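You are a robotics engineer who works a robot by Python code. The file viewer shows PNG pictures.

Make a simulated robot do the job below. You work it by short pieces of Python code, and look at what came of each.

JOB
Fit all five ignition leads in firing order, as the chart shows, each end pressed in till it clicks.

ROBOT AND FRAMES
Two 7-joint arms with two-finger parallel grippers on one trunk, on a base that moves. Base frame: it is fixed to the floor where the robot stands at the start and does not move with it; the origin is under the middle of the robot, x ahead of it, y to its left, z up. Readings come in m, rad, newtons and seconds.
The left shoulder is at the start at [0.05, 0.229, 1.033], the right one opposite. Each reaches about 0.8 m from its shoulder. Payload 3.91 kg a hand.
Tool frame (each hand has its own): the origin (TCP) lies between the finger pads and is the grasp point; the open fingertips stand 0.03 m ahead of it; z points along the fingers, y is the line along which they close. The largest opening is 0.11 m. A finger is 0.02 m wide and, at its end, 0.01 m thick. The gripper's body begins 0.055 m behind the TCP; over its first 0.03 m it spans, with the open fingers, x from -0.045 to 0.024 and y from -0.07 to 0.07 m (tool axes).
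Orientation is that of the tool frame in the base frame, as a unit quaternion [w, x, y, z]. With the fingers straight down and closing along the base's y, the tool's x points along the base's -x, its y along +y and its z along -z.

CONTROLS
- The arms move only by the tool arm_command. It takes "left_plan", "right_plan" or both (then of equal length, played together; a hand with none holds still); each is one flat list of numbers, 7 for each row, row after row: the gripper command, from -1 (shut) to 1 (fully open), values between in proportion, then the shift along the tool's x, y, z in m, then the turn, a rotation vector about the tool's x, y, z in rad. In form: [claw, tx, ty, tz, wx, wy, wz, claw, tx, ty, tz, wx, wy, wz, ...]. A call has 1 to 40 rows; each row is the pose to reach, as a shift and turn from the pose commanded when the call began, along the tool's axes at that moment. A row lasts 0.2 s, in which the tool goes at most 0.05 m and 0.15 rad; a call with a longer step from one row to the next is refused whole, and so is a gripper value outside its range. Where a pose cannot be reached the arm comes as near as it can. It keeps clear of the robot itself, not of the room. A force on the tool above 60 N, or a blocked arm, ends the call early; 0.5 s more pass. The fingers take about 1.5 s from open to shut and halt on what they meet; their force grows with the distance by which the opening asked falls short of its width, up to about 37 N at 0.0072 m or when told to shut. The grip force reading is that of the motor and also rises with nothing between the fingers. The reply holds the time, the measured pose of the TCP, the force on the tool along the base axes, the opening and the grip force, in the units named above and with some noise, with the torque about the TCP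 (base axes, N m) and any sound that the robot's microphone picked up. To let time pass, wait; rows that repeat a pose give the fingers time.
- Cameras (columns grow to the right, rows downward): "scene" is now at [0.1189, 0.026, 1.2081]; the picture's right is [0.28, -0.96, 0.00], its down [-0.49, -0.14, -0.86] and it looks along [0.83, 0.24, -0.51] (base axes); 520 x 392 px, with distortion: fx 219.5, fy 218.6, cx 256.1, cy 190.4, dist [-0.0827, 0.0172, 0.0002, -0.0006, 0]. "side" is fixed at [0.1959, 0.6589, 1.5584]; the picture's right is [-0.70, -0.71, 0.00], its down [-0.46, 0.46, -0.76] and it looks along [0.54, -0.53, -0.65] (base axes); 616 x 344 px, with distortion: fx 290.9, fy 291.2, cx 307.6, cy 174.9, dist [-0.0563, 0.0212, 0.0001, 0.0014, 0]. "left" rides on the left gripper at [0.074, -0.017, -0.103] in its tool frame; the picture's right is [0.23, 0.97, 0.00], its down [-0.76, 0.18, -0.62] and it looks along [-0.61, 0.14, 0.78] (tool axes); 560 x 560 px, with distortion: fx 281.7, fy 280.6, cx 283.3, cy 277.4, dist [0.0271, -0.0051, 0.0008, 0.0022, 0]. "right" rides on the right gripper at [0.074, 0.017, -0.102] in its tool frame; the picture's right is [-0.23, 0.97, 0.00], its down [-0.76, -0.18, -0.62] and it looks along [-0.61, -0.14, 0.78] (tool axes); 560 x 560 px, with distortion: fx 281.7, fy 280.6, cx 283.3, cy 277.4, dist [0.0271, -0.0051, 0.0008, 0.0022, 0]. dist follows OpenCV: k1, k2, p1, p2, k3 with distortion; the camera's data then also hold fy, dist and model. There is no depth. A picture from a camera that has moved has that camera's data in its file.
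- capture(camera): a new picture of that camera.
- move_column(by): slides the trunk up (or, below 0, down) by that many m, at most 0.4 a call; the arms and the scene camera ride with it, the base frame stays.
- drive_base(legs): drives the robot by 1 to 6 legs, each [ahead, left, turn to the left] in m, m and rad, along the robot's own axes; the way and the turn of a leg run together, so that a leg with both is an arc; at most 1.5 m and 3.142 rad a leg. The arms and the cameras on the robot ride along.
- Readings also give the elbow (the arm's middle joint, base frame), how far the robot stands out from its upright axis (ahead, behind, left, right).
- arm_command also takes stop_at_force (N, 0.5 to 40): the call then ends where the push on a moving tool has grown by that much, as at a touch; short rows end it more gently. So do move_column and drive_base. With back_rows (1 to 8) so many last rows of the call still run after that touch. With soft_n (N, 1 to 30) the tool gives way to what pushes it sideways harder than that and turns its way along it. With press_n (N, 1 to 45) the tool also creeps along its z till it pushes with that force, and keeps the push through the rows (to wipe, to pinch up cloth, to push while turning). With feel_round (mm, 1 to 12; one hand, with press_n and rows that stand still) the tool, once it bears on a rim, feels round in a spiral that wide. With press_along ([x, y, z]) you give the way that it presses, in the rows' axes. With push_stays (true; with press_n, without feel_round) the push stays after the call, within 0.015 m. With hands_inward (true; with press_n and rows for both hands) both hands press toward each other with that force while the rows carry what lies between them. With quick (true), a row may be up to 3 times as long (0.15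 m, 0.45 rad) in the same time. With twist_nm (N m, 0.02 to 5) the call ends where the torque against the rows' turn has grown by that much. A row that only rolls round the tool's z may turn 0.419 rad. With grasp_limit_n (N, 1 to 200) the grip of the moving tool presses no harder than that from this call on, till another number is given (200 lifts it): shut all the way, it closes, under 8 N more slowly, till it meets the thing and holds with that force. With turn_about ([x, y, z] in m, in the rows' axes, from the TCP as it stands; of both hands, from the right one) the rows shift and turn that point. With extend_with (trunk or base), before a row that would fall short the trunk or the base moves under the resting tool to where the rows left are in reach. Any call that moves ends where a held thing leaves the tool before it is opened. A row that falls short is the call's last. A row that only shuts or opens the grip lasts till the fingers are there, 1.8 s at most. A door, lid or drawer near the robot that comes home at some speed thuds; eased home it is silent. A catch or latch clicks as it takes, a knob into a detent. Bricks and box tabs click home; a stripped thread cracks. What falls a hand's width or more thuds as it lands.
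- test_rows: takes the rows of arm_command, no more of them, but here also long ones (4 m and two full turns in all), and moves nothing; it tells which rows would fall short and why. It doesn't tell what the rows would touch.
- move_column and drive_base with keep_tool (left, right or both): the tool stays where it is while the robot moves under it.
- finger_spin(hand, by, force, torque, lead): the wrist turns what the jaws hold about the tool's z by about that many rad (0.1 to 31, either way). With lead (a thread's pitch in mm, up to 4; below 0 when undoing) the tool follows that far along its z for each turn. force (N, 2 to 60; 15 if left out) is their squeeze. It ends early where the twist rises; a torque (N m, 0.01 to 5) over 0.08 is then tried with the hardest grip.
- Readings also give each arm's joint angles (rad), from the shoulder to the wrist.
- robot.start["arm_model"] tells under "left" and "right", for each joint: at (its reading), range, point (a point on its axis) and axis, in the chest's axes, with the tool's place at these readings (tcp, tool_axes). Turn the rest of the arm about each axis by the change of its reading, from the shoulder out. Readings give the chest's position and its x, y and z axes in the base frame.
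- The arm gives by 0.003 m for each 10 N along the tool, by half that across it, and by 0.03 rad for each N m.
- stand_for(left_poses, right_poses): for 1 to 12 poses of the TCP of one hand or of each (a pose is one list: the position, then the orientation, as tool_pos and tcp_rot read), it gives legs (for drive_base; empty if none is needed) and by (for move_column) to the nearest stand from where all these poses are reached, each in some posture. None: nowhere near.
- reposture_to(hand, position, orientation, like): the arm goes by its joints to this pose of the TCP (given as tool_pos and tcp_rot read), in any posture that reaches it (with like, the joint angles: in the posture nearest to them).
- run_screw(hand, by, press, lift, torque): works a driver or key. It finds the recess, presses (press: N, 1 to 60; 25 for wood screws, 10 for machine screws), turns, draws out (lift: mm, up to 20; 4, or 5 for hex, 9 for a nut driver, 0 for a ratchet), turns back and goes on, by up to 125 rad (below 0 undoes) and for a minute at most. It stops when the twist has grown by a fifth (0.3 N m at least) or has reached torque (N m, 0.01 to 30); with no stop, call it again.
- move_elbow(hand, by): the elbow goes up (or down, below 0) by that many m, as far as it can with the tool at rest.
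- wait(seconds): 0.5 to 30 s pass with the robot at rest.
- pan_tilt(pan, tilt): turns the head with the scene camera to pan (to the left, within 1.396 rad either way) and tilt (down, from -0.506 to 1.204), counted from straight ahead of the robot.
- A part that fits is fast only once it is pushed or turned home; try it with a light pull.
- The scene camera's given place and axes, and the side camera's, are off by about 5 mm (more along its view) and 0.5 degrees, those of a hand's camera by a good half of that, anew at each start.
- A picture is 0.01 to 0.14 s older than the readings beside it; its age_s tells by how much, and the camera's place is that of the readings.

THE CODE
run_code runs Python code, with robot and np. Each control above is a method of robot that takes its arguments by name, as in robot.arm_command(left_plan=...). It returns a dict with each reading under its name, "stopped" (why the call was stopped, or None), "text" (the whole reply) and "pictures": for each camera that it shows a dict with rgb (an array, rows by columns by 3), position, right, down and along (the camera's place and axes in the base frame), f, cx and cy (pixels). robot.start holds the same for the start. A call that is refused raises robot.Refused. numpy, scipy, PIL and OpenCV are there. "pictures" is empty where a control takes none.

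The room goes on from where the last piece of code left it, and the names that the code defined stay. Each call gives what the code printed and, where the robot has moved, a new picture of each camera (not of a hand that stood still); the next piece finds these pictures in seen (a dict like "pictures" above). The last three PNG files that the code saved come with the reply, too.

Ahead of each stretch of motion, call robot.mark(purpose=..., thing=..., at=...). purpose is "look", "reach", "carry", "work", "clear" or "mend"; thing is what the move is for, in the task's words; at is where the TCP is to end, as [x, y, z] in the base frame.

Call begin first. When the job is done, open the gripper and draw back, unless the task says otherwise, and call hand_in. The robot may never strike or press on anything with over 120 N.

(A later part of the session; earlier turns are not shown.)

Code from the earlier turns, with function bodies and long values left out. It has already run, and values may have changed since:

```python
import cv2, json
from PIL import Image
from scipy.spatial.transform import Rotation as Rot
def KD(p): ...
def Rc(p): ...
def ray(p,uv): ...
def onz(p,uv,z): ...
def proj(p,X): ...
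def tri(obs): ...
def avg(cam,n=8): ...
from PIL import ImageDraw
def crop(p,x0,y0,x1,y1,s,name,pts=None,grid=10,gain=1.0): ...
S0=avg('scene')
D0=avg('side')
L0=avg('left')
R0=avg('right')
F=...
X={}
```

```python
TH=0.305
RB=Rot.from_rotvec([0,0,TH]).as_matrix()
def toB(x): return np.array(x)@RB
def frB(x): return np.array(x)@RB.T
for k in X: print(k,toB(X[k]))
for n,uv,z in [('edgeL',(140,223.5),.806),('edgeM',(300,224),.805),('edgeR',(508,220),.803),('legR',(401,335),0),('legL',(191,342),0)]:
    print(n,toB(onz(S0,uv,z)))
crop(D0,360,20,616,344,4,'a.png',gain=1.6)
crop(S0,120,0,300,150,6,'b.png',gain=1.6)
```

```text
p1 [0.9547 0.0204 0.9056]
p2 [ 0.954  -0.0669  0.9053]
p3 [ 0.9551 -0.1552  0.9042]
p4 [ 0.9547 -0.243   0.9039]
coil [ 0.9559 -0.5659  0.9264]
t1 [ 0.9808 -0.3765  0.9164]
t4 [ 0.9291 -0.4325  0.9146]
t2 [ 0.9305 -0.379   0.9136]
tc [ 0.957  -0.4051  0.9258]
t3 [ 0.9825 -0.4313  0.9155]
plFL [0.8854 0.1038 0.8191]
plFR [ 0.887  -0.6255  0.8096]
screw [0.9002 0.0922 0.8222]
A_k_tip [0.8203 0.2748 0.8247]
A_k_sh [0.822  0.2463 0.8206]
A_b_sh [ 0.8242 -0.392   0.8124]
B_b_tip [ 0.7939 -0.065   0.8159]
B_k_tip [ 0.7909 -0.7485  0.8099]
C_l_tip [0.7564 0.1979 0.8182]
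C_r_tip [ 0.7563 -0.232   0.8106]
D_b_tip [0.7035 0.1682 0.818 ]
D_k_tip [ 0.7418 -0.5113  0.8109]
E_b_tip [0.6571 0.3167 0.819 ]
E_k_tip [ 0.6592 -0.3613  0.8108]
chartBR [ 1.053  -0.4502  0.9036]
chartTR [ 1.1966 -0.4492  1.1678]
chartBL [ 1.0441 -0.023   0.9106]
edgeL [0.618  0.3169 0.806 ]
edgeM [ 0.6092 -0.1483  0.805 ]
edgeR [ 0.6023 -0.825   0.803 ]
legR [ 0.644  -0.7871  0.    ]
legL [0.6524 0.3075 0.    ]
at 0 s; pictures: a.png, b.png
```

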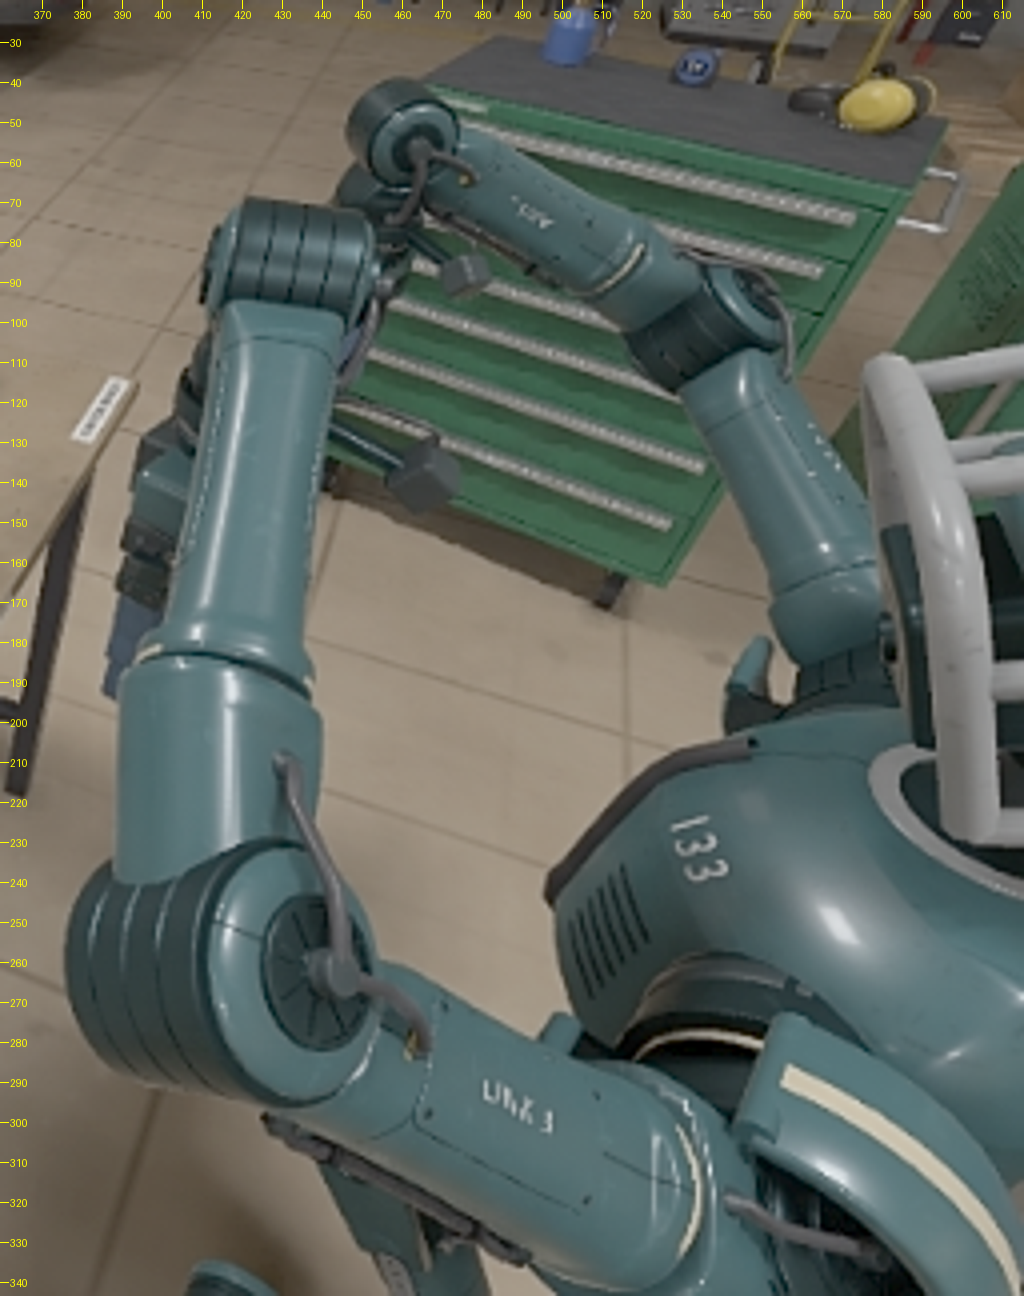

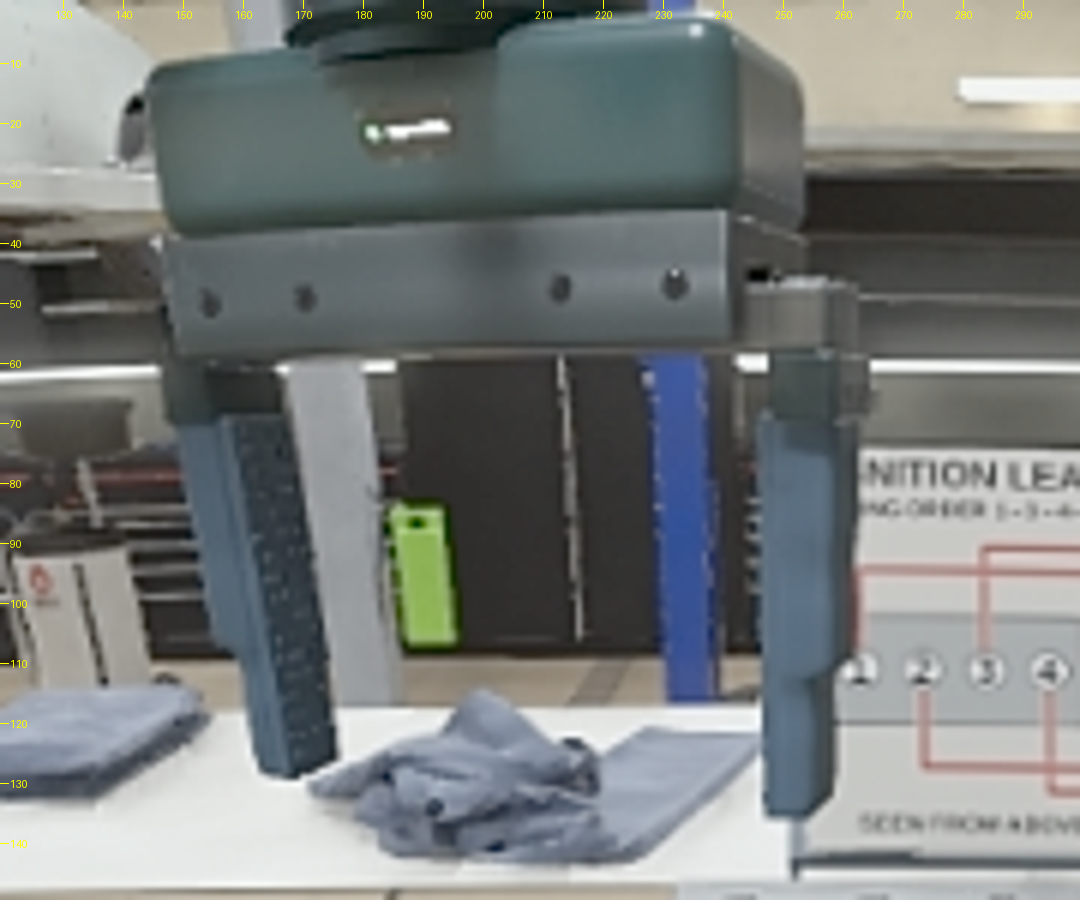

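```python
from scipy.optimize import least_squares
AM=robot.start['arm_model']
def rotm(a,t):
    K=np.array([[0,-a[2],a[1]],[a[2],0,-a[0]],[-a[1],a[0],0]]); return np.eye(3)+np.sin(t)*K+(1-np.cos(t))*K@K
AMn={h:dict(at=np.array(m['at']),rg=np.array(m['range']),pt=np.array(m['point']),ax=np.array(m['axis'])/np.linalg.norm(m['axis'],axis=1)[:,None],tcp=np.array(m['tcp']),R=np.array(m['tool_axes']).T) for h,m in AM.items()}
def fk(h,q):
    m=AMn[h];R=np.eye(3);t=np.zeros(3);pts=[];axs=[]
    for i in range(7):
        pts.append(R@m['pt'][i]+t);axs.append(R@m['ax'][i])
        Ri=rotm(m['ax'][i],q[i]-m['at'][i]); t=t+R@(m['pt'][i]-Ri@m['pt'][i]);R=R@Ri
    return R@m['tcp']+t,R@m['R'],np.array(pts),np.array(axs)
def ik(h,p,R,q0,it=60,cen=0.02):
    m=AMn[h];q=np.array(q0,float);mid=m['rg'].mean(1);hw=(m['rg'][:,1]-m['rg'][:,0])/2
    for i in range(it):
        x,Q,pts,axs=fk(h,q)
        e=np.r_[p-x,0.25*cv2.Rodrigues(R@Q.T)[0].ravel()]
        J=np.vstack([np.cross(axs,x-pts).T,0.25*axs.T])
        s=(q-mid)/hw
        act=np.ones(7)
        for k in range(2):
            Ja=J*act
            Ji=Ja.T@np.linalg.inv(Ja@Ja.T+2e-4*np.eye(6))
            dq=Ji@e+(np.diag(act)-Ji@Ja)@(-cen*10*s**5)
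            bad=((s>=.999)&(dq>0))|((s<=-.999)&(dq<0))
            if not bad.any():break
            act[bad]=0
        dq*=min(1,.25/np.abs(dq).max()); q=np.clip(q+dq,m['rg'][:,0],m['rg'][:,1])
    x,Q,pts,axs=fk(h,q)
    return q,np.linalg.norm(p-x),np.linalg.norm(cv2.Rodrigues(R@Q.T)[0]),pts
Rdown=np.diag([-1.,1,-1])
def Rz(a): return rotm([0,0,1],a)
def Rins(yaw,t=np.pi/4):  # tool z leans forward by t, heading yaw (bench frame)
    return Rz(yaw)@rotm([0,1,0],-t)@Rdown
def Rpick(tipyaw,t=np.pi/4): # tip direction heading
    return Rz(tipyaw-np.pi)@rotm([0,1,0],t)@Rdown
print(Rins(0),Rpick(np.pi/2))
def slerp(R0,R1,s): return R0@Rot.from_rotvec(Rot.from_matrix(R0.T@R1).as_rotvec()*s).as_matrix()
def simpath(h,q,p1,R1,n=12):
    p0,R0,_,_=fk(h,q);w=0
    for s in np.linspace(0,1,n+1)[1:]:
        q,ep,er,pts=ik(h,p0+(p1-p0)*s,slerp(R0,R1,s),q,it=10); w=max(w,ep+er*.25)
    q,ep,er,pts=ik(h,p1,R1,q,it=20)
    return q,ep,er,pts,w
q0={h:np.array(robot.start[h+'_joint angles']) for h in ['left','right']}
for ch in [(0.27,-0.22,1.2)]:
    ch=np.array(ch);print(ch)
    for h,name,pk,ty,sk,yaw in [('left','Ak',(0.82,.225),1,(0.955,.02),-.3),('right','Ab',(.824,-.37),-1,(.982,-.378),.3),('left','Bb',(.794,-.1),1,(.982,-.432),-.3),('right','Bb',(.794,-.1),1,(.982,-.432),.3),('right','Bk',(.79,-.70),-1,(.955,-.155),.4),
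        ('left','Db',(.70,.135),1,(.93,-.432),-.3),('right','Dk',(.74,-.465),-1,(.955,-.243),.4),('left','Eb',(.657,.285),1,(.93,-.378),-.5),('right','Ek',(.66,-.315),-1,(.955,-.067),.4),('left','Ek',(.66,-.315),-1,(.955,-.067),0),('left','Cr',(.756,-.2),-1,(.955,-.405),-.2),('right','Cr',(.756,-.2),-1,(.955,-.405),0)]:
        q,ep,er,pts,w=simpath(h,q0[h],np.r_[pk,.835]-ch,Rpick(ty*np.pi/2))
        print(h,name,'pick',q.round(2),round(ep,3),round(er,3),'elb',(pts[3]+ch).round(2),round(w,3))
        q,ep,er,pts,w=simpath(h,q,np.r_[sk,.96]-ch,Rins(yaw))
        print('      ins',q.round(2),round(ep,3),round(er,3),'elb',(pts[3]+ch).round(2),round(w,3))
```

```text
[[-0.7071  0.      0.7071]
 [ 0.      1.      0.    ]
 [-0.7071  0.     -0.7071]] [[-0.      1.     -0.    ]
 [ 0.7071  0.      0.7071]
 [ 0.7071  0.     -0.7071]]
[ 0.27 -0.22  1.2 ]
left Ak pick [ 1.72  0.45 -2.57  1.52 -2.13  1.09 -3.  ] 0.114 0.609 elb [0.6  0.13 1.23] 0.274
      ins [ 1.52  0.69 -1.84  1.24 -1.86  0.53 -2.66] 0.0 0.001 elb [0.57 0.19 1.18] 0.001
right Ab pick [ 1.61  0.01 -2.4   1.36 -1.8   1.38 -3.  ] 0.048 0.469 elb [ 0.63 -0.44  1.2 ] 0.177
      ins [ 1.51  0.45 -1.84  1.07 -1.9   0.56 -2.55] 0.0 0.001 elb [ 0.61 -0.57  1.18] 0.0
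left Bb pick [ 1.57 -0.   -2.36  1.38 -1.81  1.49 -3.  ] 0.045 0.405 elb [ 0.63 -0.01  1.19] 0.152
      ins [ 1.33 -0.4  -1.49  0.4  -2.34  0.69 -2.37] 0.062 0.092 elb [ 0.59 -0.13  1.14] 0.085
right Bb pick [ 1.05  0.04 -1.43  0.88 -1.36  0.81 -1.06] 0.0 0.0 elb [ 0.59 -0.44  1.05] 0.0
      ins [ 1.49  0.56 -1.8   1.08 -1.8   0.54 -2.73] 0.0 0.001 elb [ 0.59 -0.6   1.17] 0.0
right Bk pick [ 1.72  0.56 -2.57  1.56 -2.21  1.12 -3.  ] 0.112 0.603 elb [ 0.59 -0.6   1.22] 0.262
      ins [ 1.48 -0.04 -1.84  0.82 -2.    0.66 -2.36] 0.0 0.0 elb [ 0.63 -0.42  1.17] 0.0
left Db pick [ 1.81  0.33 -2.57  1.82 -1.88  1.21 -3.  ] 0.106 0.358 elb [0.61 0.1  1.25] 0.197
      ins [ 1.39 -0.4  -1.73  0.52 -2.22  0.76 -2.18] 0.033 0.047 elb [ 0.59 -0.13  1.15] 0.045
right Dk pick [ 1.7   0.15 -2.57  1.7  -1.78  1.31 -3.  ] 0.046 0.243 elb [ 0.63 -0.48  1.22] 0.116
      ins [ 1.52  0.22 -1.86  1.08 -2.02  0.62 -2.35] 0.0 0.0 elb [ 0.63 -0.5   1.18] 0.001
left Eb pick [ 1.51  0.87 -2.57  1.81 -2.44  1.46 -3.  ] 0.059 0.372 elb [0.53 0.24 1.17] 0.179
      ins [ 1.43 -0.3  -1.78  0.56 -1.93  0.66 -2.53] 0.0 0.001 elb [ 0.61 -0.1   1.15] 0.001
right Ek pick [ 1.62 -0.1  -2.42  1.49 -1.48  1.53 -3.  ] 0.031 0.193 elb [ 0.63 -0.4   1.2 ] 0.079
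      ins [ 1.38 -0.4  -1.64  0.32 -2.02  0.67 -2.6 ] 0.007 0.014 elb [ 0.59 -0.31  1.15] 0.011
left Ek pick [ 0.95  0.35 -1.53  1.61 -1.85  0.68 -0.46] 0.0 0.0 elb [0.56 0.1  1.03] 0.0
      ins [ 1.52  0.45 -1.84  1.25 -2.28  0.83 -1.94] 0.0 0.0 elb [0.61 0.13 1.18] 0.0
left Cr pick [ 0.98  0.51 -1.4   1.36 -1.37  0.82 -1.05] 0.0 0.0 elb [0.55 0.14 1.05] 0.0
      ins [ 1.32 -0.4  -1.46  0.44 -2.46  0.82 -2.23] 0.035 0.058 elb [ 0.59 -0.13  1.13] 0.049
right Cr pick [ 1.44 -0.21 -2.12  1.09 -1.77  1.71 -3.  ] 0.056 0.437 elb [ 0.62 -0.37  1.15] 0.168
      ins [ 1.51  0.53 -1.82  1.28 -2.28  0.81 -1.99] 0.0 0.0 elb [ 0.6  -0.59  1.18] 0.0
at 0 s; pictures: none, as the robot has not moved
```

```python
print(onz(S0,(45,385),0.2),onz(S0,(10,340),0.2))
qf=np.array([1.2,.5,-1.3,1.5,1.6,-1.0,0.3])
jobs=[('left','Ak',(0.82,.225),1,(0.955,.02),-.3),('right','Ab',(.824,-.37),-1,(.982,-.378),.3),('left','Bb',(.794,-.1),1,(.982,-.432),-.3),('right','Bb',(.794,-.1),1,(.982,-.432),.3),('right','Bk',(.79,-.70),-1,(.955,-.155),.4),
        ('left','Db',(.70,.135),1,(.93,-.432),-.3),('right','Dk',(.74,-.465),-1,(.955,-.243),.4),('left','Eb',(.657,.285),1,(.93,-.378),-.5),('right','Ek',(.66,-.315),-1,(.955,-.067),.4),('left','Ek',(.66,-.315),-1,(.955,-.067),0),('left','Cl',(.756,.165),1,(.955,-.405),-.0),('right','Cr',(.756,-.2),-1,(.955,-.566),0.3)]
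for ch in [(0.33,-0.25,1.2),(0.33,-0.25,1.12)]:
    ch=np.array(ch);print(ch)
    for h,name,pk,ty,sk,yaw in jobs:
        q,ep,er,pts,w=simpath(h,qf,np.r_[pk,.835]-ch,Rpick(ty*np.pi/2))
        print(h,name,'pick',q.round(2),round(ep,3),round(er,3),'elb',(pts[3]+ch).round(2),round(w,3))
        q,ep,er,pts,w=simpath(h,q,np.r_[sk,.96]-ch,Rins(yaw))
        print('      ins',q.round(2),round(ep,3),round(er,3),'elb',(pts[3]+ch).round(2),round(w,3))
```

```text
[0.1555 0.859  0.2   ] [0.2158 1.1749 0.2   ]
[ 0.33 -0.25  1.2 ]
left Ak pick [ 1.13  0.86 -1.63  1.3   0.71 -1.56 -0.91] 0.0 0.0 elb [0.58 0.2  1.11] 0.0
      ins [ 0.98  0.87 -1.05  1.54  0.96 -0.86  0.35] 0.0 0.0 elb [0.56 0.2  1.09] 0.0
right Ab pick [ 1.28 -0.   -1.94  0.99  1.15 -1.81 -0.47] 0.0 0.0 elb [ 0.67 -0.46  1.1 ] 0.0
      ins [ 1.12  0.53 -1.21  1.42  0.74 -0.95  0.63] 0.0 0.0 elb [ 0.63 -0.62  1.09] 0.0
left Bb pick [ 1.34  0.12 -2.03  1.24  1.22 -1.79 -0.33] 0.0 0.0 elb [ 0.68 -0.    1.12] 0.0
      ins [ 1.34 -0.4  -1.56  0.5   0.8  -0.82  0.87] 0.008 0.018 elb [ 0.65 -0.16  1.14] 0.013
right Bb pick [ 0.76  0.01 -1.06  1.15  1.19 -0.99  2.32] 0.0 0.0 elb [ 0.6  -0.46  0.98] 0.0
      ins [ 1.14  0.66 -1.24  1.44  0.85 -0.87  0.56] 0.0 0.0 elb [ 0.62 -0.65  1.1 ] 0.0
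right Bk pick [ 1.14  0.9  -1.69  1.48  0.73 -1.63 -0.79] 0.0 0.0 elb [ 0.57 -0.71  1.11] 0.0
      ins [ 1.2   0.01 -1.35  1.13  0.6  -1.01  0.82] 0.0 0.0 elb [ 0.67 -0.46  1.09] 0.0
left Db pick [ 1.18  0.95 -1.87  1.87  0.77 -1.78 -0.45] 0.0 0.0 elb [0.56 0.22 1.12] 0.0
      ins [ 1.26 -0.29 -1.44  0.86  0.55 -1.05  1.03] 0.0 0.0 elb [ 0.66 -0.13  1.11] 0.0
right Dk pick [ 1.39  0.36 -2.1   1.61  1.2  -1.77 -0.18] 0.0 0.0 elb [ 0.67 -0.57  1.14] 0.0
      ins [ 1.16  0.27 -1.31  1.37  0.64 -1.01  0.77] 0.0 0.0 elb [ 0.66 -0.54  1.08] 0.0
left Eb pick [ 0.82  1.35 -1.5   1.85  0.57 -1.52 -0.75] 0.0 0.0 elb [0.44 0.28 1.14] 0.0
      ins [ 1.19 -0.03 -1.36  1.16  0.62 -1.    0.78] 0.0 0.0 elb [ 0.67 -0.05  1.09] 0.0
right Ek pick [ 1.37 -0.09 -2.13  1.52  1.48 -1.8   0.13] 0.0 0.0 elb [ 0.68 -0.44  1.13] 0.0
      ins [ 1.28 -0.32 -1.42  0.7   0.66 -0.9   0.82] 0.0 0.0 elb [ 0.66 -0.36  1.12] 0.0
left Ek pick [ 0.17  0.17 -0.71  1.86  0.8  -1.31  2.35] 0.0 0.0 elb [0.45 0.02 0.9 ] 0.0
      ins [ 1.14  0.66 -1.29  1.59  0.58 -1.11  1.04] 0.0 0.0 elb [0.62 0.15 1.1 ] 0.0
left Cl pick [ 1.17  0.91 -1.78  1.65  0.76 -1.7  -0.64] 0.0 0.0 elb [0.57 0.21 1.12] 0.0
      ins [ 1.3  -0.4  -1.47  0.62  0.53 -1.12  1.22] 0.0 0.001 elb [ 0.65 -0.16  1.13] 0.001
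right Cr pick [ 1.03 -0.4  -1.58  0.7   0.76 -2.01 -0.45] 0.01 0.046 elb [ 0.62 -0.34  1.06] 0.022
      ins [ 1.05  0.96 -1.14  1.49  1.11 -0.76  0.24] 0.0 0.0 elb [ 0.55 -0.72  1.11] 0.0
[ 0.33 -0.25  1.12]
left Ak pick [ 1.35  0.95 -1.73  1.48  0.82 -1.67 -0.94] 0.0 0.0 elb [0.57 0.22 1.07] 0.0
      ins [ 1.22  0.92 -1.16  1.6   1.09 -0.96  0.38] 0.0 0.0 elb [0.57 0.22 1.06] 0.0
right Ab pick [ 1.54  0.03 -2.06  1.19  1.41 -1.83 -0.41] 0.0 0.0 elb [ 0.69 -0.47  1.1 ] 0.0
      ins [ 1.33  0.57 -1.29  1.48  0.9  -1.04  0.66] 0.0 0.0 elb [ 0.64 -0.63  1.06] 0.0
left Bb pick [ 1.59  0.14 -2.11  1.42  1.45 -1.8  -0.3 ] 0.0 0.0 elb [0.69 0.01 1.12] 0.0
      ins [ 1.5  -0.4  -1.54  0.53  0.95 -0.94  0.82] 0.003 0.006 elb [ 0.66 -0.16  1.1 ] 0.004
right Bb pick [ 0.84  0.04 -1.01  1.33  1.17 -1.13  2.5 ] 0.0 0.0 elb [ 0.62 -0.47  0.92] 0.0
      ins [ 1.32  0.7  -1.28  1.5   0.98 -0.99  0.56] 0.0 0.0 elb [ 0.62 -0.66  1.06] 0.0
right Bk pick [ 1.38  0.99 -1.8   1.64  0.85 -1.73 -0.82] 0.0 0.0 elb [ 0.56 -0.73  1.08] 0.0
      ins [ 1.4   0.03 -1.4   1.19  0.79 -1.09  0.85] 0.0 0.0 elb [ 0.69 -0.47  1.07] 0.0
left Db pick [ 1.47  1.02 -1.98  2.04  0.94 -1.87 -0.46] 0.0 0.0 elb [0.56 0.23 1.09] 0.0
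      ins [ 1.45 -0.26 -1.48  0.94  0.75 -1.14  1.03] 0.0 0.0 elb [ 0.67 -0.12  1.09] 0.0
right Dk pick [ 1.65  0.37 -2.17  1.77  1.4  -1.77 -0.15] 0.0 0.0 elb [ 0.68 -0.57  1.13] 0.0
      ins [ 1.38  0.3  -1.37  1.42  0.83 -1.09  0.8 ] 0.0 0.0 elb [ 0.68 -0.55  1.07] 0.0
left Eb pick [ 1.01  1.48 -1.5   2.02  0.67 -1.64 -0.87] 0.0 0.0 elb [0.42 0.29 1.1 ] 0.0
      ins [ 1.4  -0.   -1.41  1.22  0.81 -1.08  0.82] 0.0 0.0 elb [ 0.69 -0.04  1.07] 0.0
right Ek pick [ 1.64 -0.09 -2.13  1.69  1.71 -1.78  0.16] 0.0 0.0 elb [ 0.69 -0.43  1.13] 0.0
      ins [ 1.45 -0.28 -1.44  0.8   0.83 -1.01  0.82] 0.0 0.0 elb [ 0.67 -0.37  1.09] 0.0
left Ek pick [ 0.28  0.15 -0.7   2.03  0.84 -1.49  2.54] 0.0 0.0 elb [0.48 0.01 0.83] 0.0
      ins [ 1.38  0.69 -1.39  1.65  0.77 -1.19  1.04] 0.0 0.0 elb [0.63 0.16 1.08] 0.0
left Cl pick [ 1.43  0.99 -1.89  1.81  0.9  -1.8  -0.66] 0.0 0.0 elb [0.56 0.23 1.09] 0.0
      ins [ 1.47 -0.36 -1.49  0.72  0.7  -1.24  1.2 ] 0.0 0.001 elb [ 0.66 -0.15  1.09] 0.0
right Cr pick [ 1.38 -0.4  -1.89  0.85  1.36 -2.01 -0.31] 0.004 0.016 elb [ 0.65 -0.34  1.06] 0.008
      ins [ 1.25  1.01 -1.2   1.54  1.22 -0.89  0.25] 0.0 0.0 elb [ 0.55 -0.73  1.07] 0.0
at 0 s; pictures: none, as the robot has not moved
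```

```python
def quat(Rb):
    q=Rot.from_matrix(RB@Rb).as_quat(); return [q[3],q[0],q[1],q[2]]
def pose(pb,Rb): return [float(a) for a in list(frB(pb))+quat(Rb)]
for u in [0.95,1.05,1.1,1.15,1.2]:
    r=robot.stand_for(left_poses=[pose([u,-0.03,.95],Rins(0))],right_poses=[pose([u,-0.49,.95],Rins(0))])
    print(u,r['text'])
r=robot.stand_for(left_poses=[pose([.95,-0.43,.95],Rins(-.3)),pose([.657,.285,.835],Rpick(np.pi/2))],right_poses=[pose([.95,-0.067,.95],Rins(.4)),pose([.79,-.7,.835],Rpick(-np.pi/2))])
print(r['text'])
```

```text
0.95 legs: [[0.45, 0.0, 0.0]]
by: 0.0
1.05 legs: [[0.45, 0.0, 0.0], [0.0, 0.0, 0.262]]
by: 0.0
1.1 legs: [[0.525, -0.075, 0.0], [0.0, 0.0, 0.262]]
by: 0.0
1.15 legs: [[0.525, -0.075, 0.0], [0.0, 0.0, 0.262]]
by: 0.0
1.2 legs: [[0.525, -0.075, 0.0], [0.0, 0.0, 0.262]]
by: 0.0
legs: [[0.525, -0.15, 0.0], [0.0, 0.0, 0.524]]
by: 0.0
at 0 s; pictures: scene, side
```

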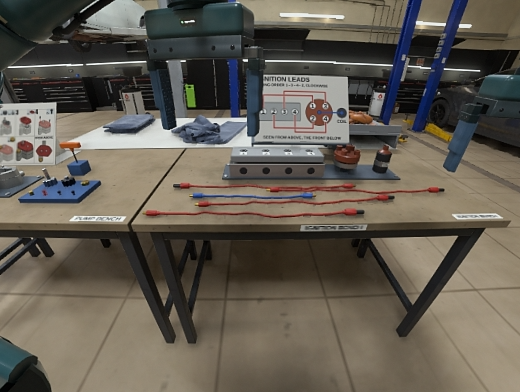

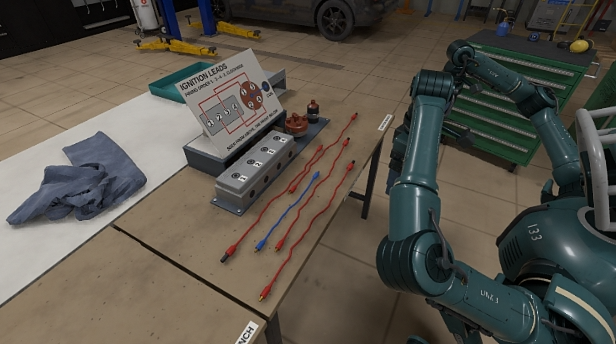

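```python
def show(r,keys=None):
    print(r['text'])
tgt=frB([0.36,-0.26,0])[:2]; th=TH
V=np.array([[np.sin(th),-(1-np.cos(th))],[1-np.cos(th),np.sin(th)]])/th
leg=np.linalg.solve(V,tgt); print(leg)
robot.mark(purpose='reach',thing='ignition leads on the bench',at=[float(a) for a in frB([0.36+.383,-0.26+.163,1.324])])
r=robot.move_column(by=0.17); print(r['stopped'])
r=robot.drive_base(legs=[[float(leg[0]),float(leg[1]),th]]); print(r['stopped'])
robot.mark(purpose='look',thing='ignition leads and their sockets',at=[float(a) for a in r['left_tool_pos']])
r=robot.pan_tilt(pan=0.0,tilt=0.9); show(r); last=r
```

```text
[ 0.3969 -0.2031]
None
None
t: 7.1
left_tool_pos: [0.7496, 0.129, 1.3239]
left_tcp_rot: [0.001, -0.152, 0.988, 0.001]
left_ft_force: [-0.5, -0.3, -0.3]
left_torque: [0.01, 0.0, -0.03]
left_width: 0.1098
left_finger_force: 0.1
left_joint angles: [2.276, 0.627, -1.506, 1.573, -0.953, 2.011, -2.033]
left_elbow: [0.5504, 0.3097, 1.3711]
right_tool_pos: [0.9687, -0.2274, 1.2702]
right_tcp_rot: [0.0, -0.152, 0.988, 0.0]
right_ft_force: [0.3, -0.8, 0.4]
right_torque: [-0.02, -0.02, 0.03]
right_width: 0.11
right_finger_force: 0.1
right_joint angles: [2.079, 0.675, -1.527, 1.326, -1.25, 2.009, -2.409]
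right_elbow: [0.8158, -0.4461, 1.3298]
trunk travel left (down, up): [-0.423, 0.08]
robot x, y, heading: [0.4328, -0.1427, 0.3]
stands out: [0.533, 0.295, 0.458, 0.47]
chest position: [0.4335, -0.1417, 1.2034]
chest axes: [[0.9537, 0.3008, 0.0], [-0.3008, 0.9537, 0.0], [0.0, 0.0, 1.0]]
head pan, tilt: [0.0, 0.899]
at 7 s; pictures: scene, right, left, side
```

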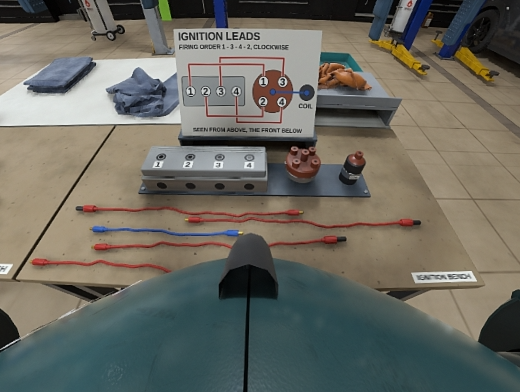

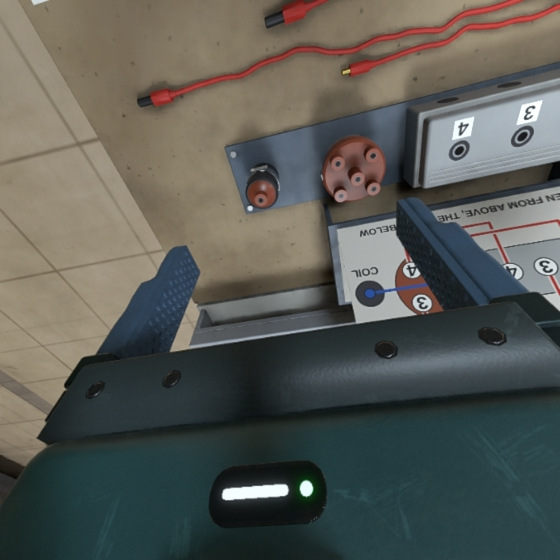

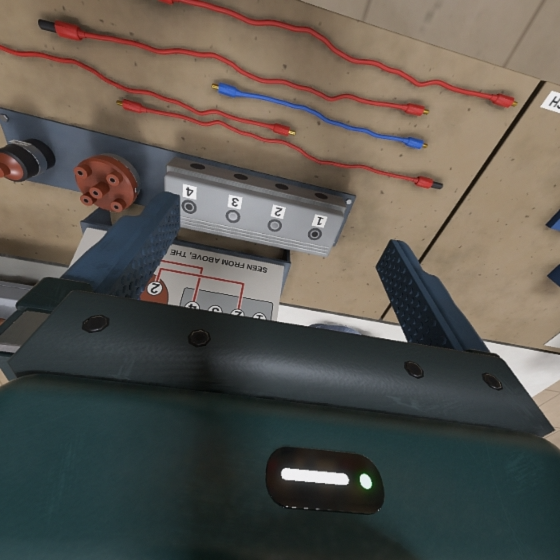

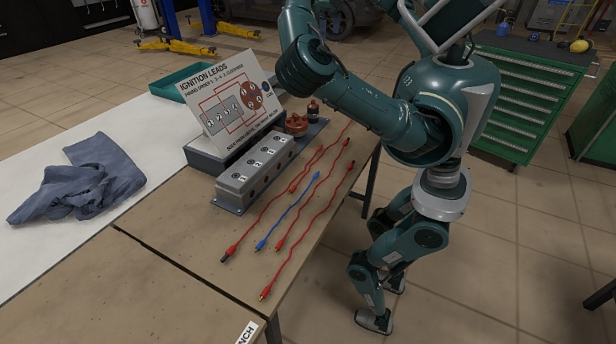

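```python
S1=avg('scene');L1=avg('left');R1=avg('right')
print(toB(last['chest position']),toB(S1['position']),toB(L1['position']),toB(R1['position']))
r=robot.capture(camera='left');print(r.keys(),r['text'])
for i in range(3):
    r=robot.capture(camera='left');print(r['pictures']['left']['position'],r['pictures']['left']['along'],r.get('left_tool_pos'),r.get('left_tcp_rot'))
crop(R1,220,115,400,225,8,'a.png')
crop(R1,400,60,560,200,8,'b.png')
crop(S1,130,135,380,205,6,'c.png')
```

```text
[ 0.3709 -0.2653  1.2034] [ 0.478  -0.2657  1.3469] [ 0.6794 -0.1183  1.4253] [ 0.7829 -0.4899  1.3733]
dict_keys(['stopped', 'text', 'taken', 'pictures']) taken
[0.6836 0.0912 1.4253] [ 0.5362  0.3183 -0.7817] None None
[0.6836 0.0912 1.4253] [ 0.5362  0.3183 -0.7817] None None
[0.6836 0.0912 1.4253] [ 0.5362  0.3183 -0.7817] None None
at 7 s; pictures: a.png, b.png, c.png
```

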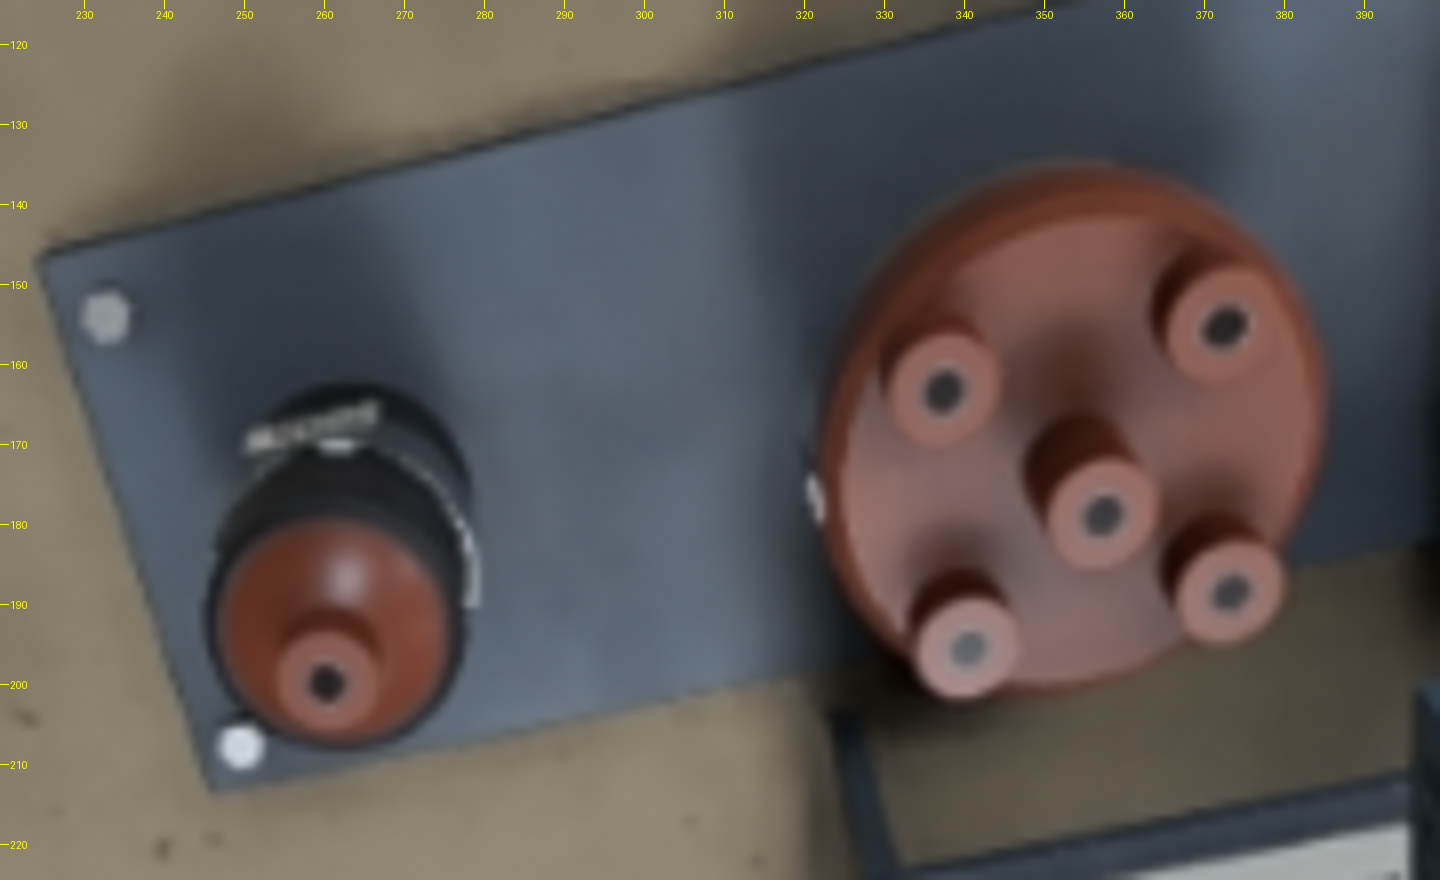

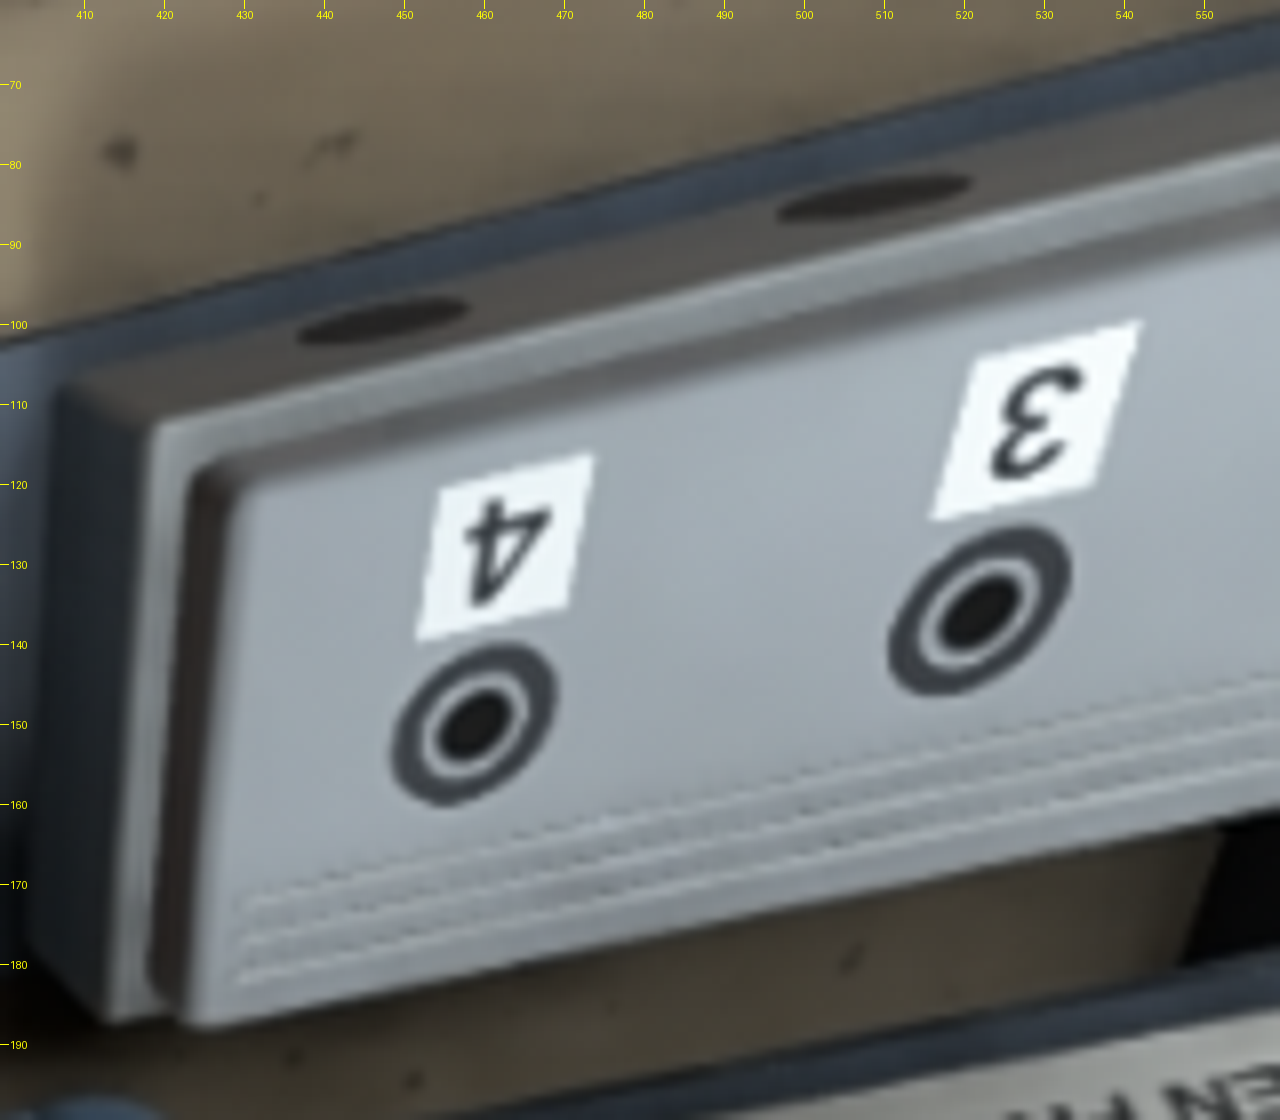

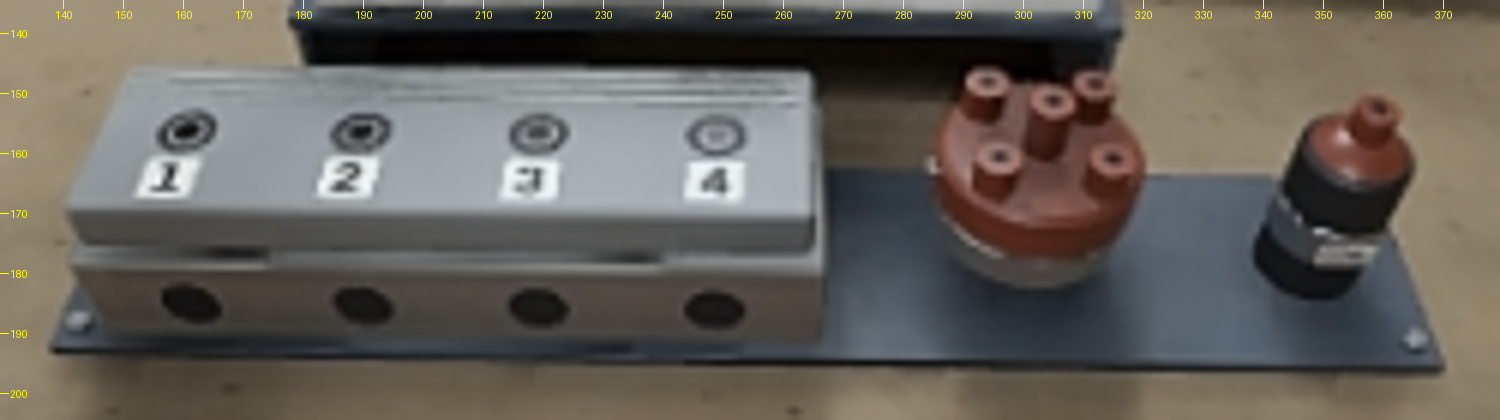

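```python
crop(L1,0,100,160,220,9,'a.png')
crop(L1,160,150,370,260,7,'b.png')
crop(L1,380,80,530,200,9,'c.png')
```

```text
at 7 s; pictures: a.png, b.png, c.png
```

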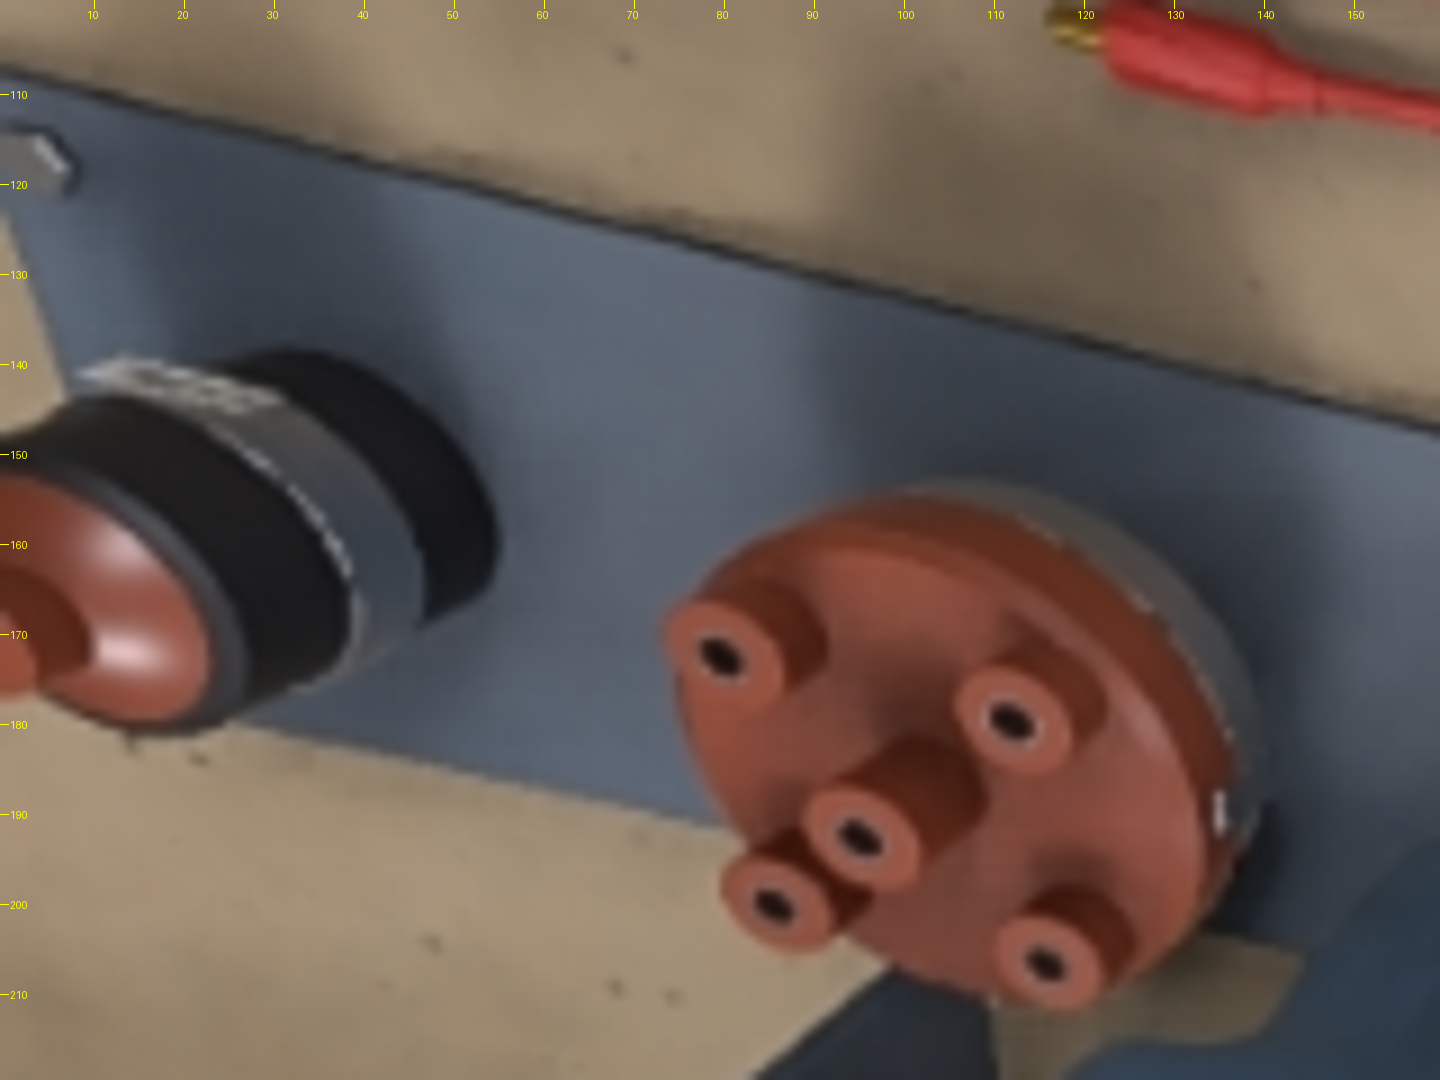

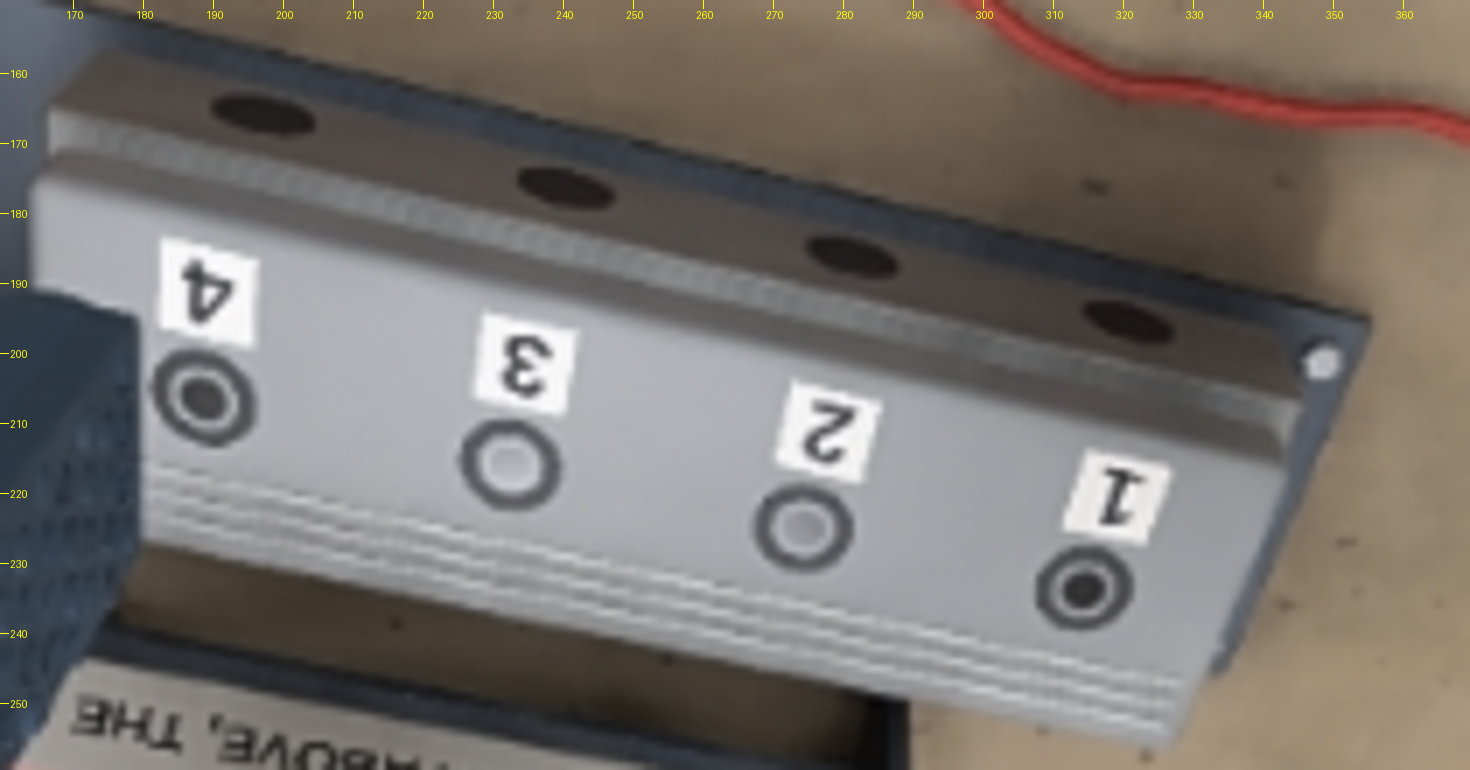

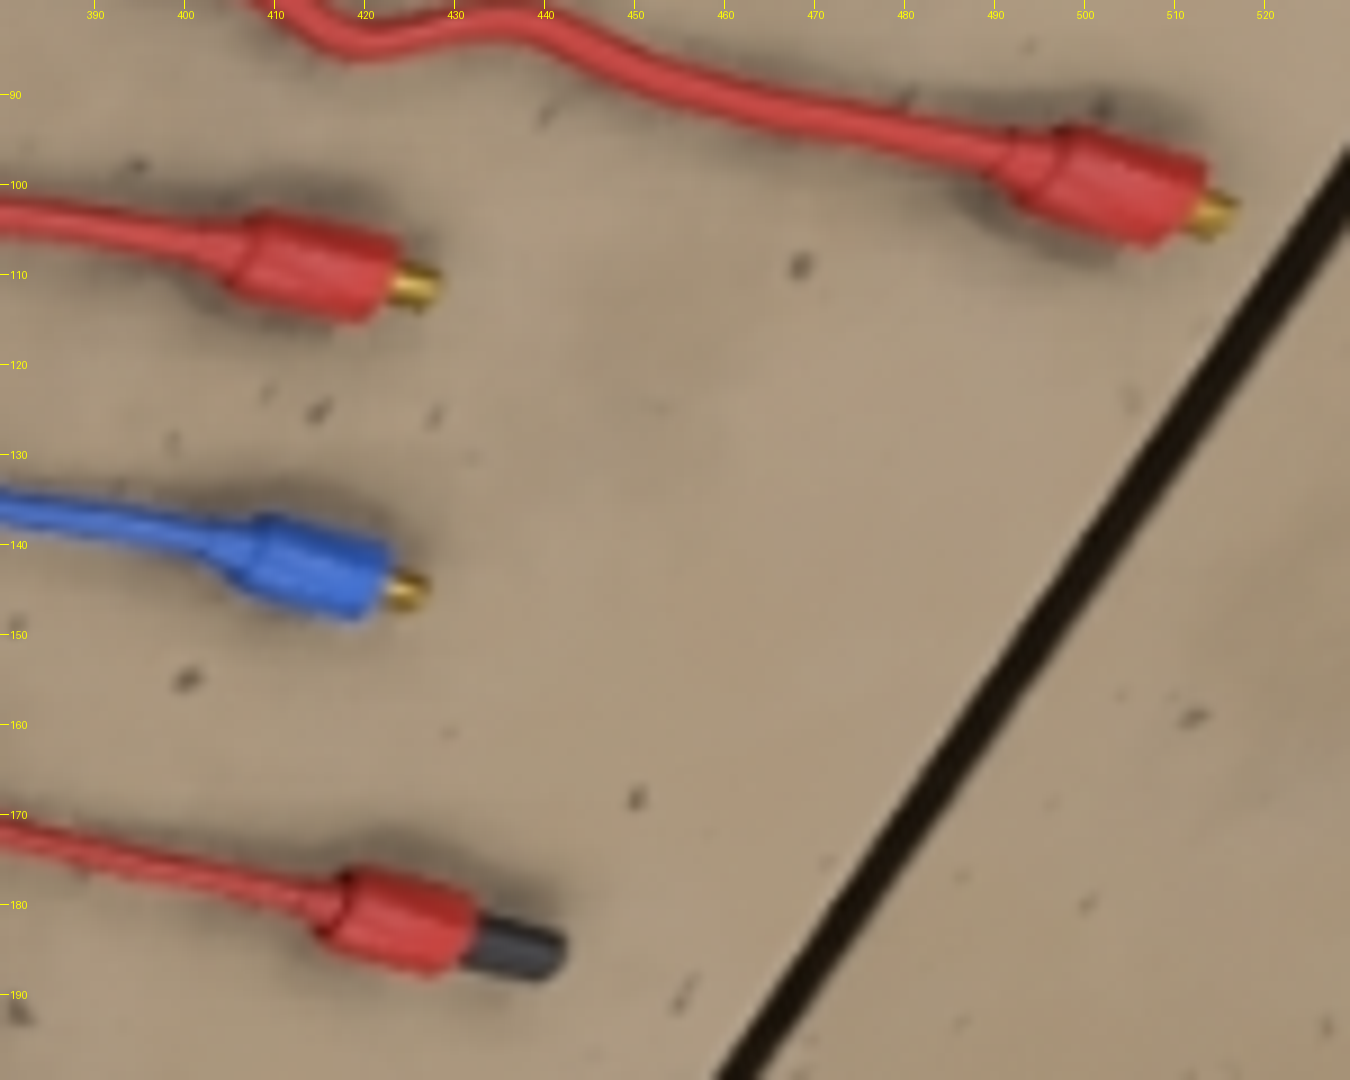

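```python
crop(L1,30,10,310,150,5.5,'a.png')
crop(R1,125,0,385,120,6,'b.png')
crop(S1,20,195,430,280,3.8,'c.png')
```

```text
at 7 s; pictures: a.png, b.png, c.png
```

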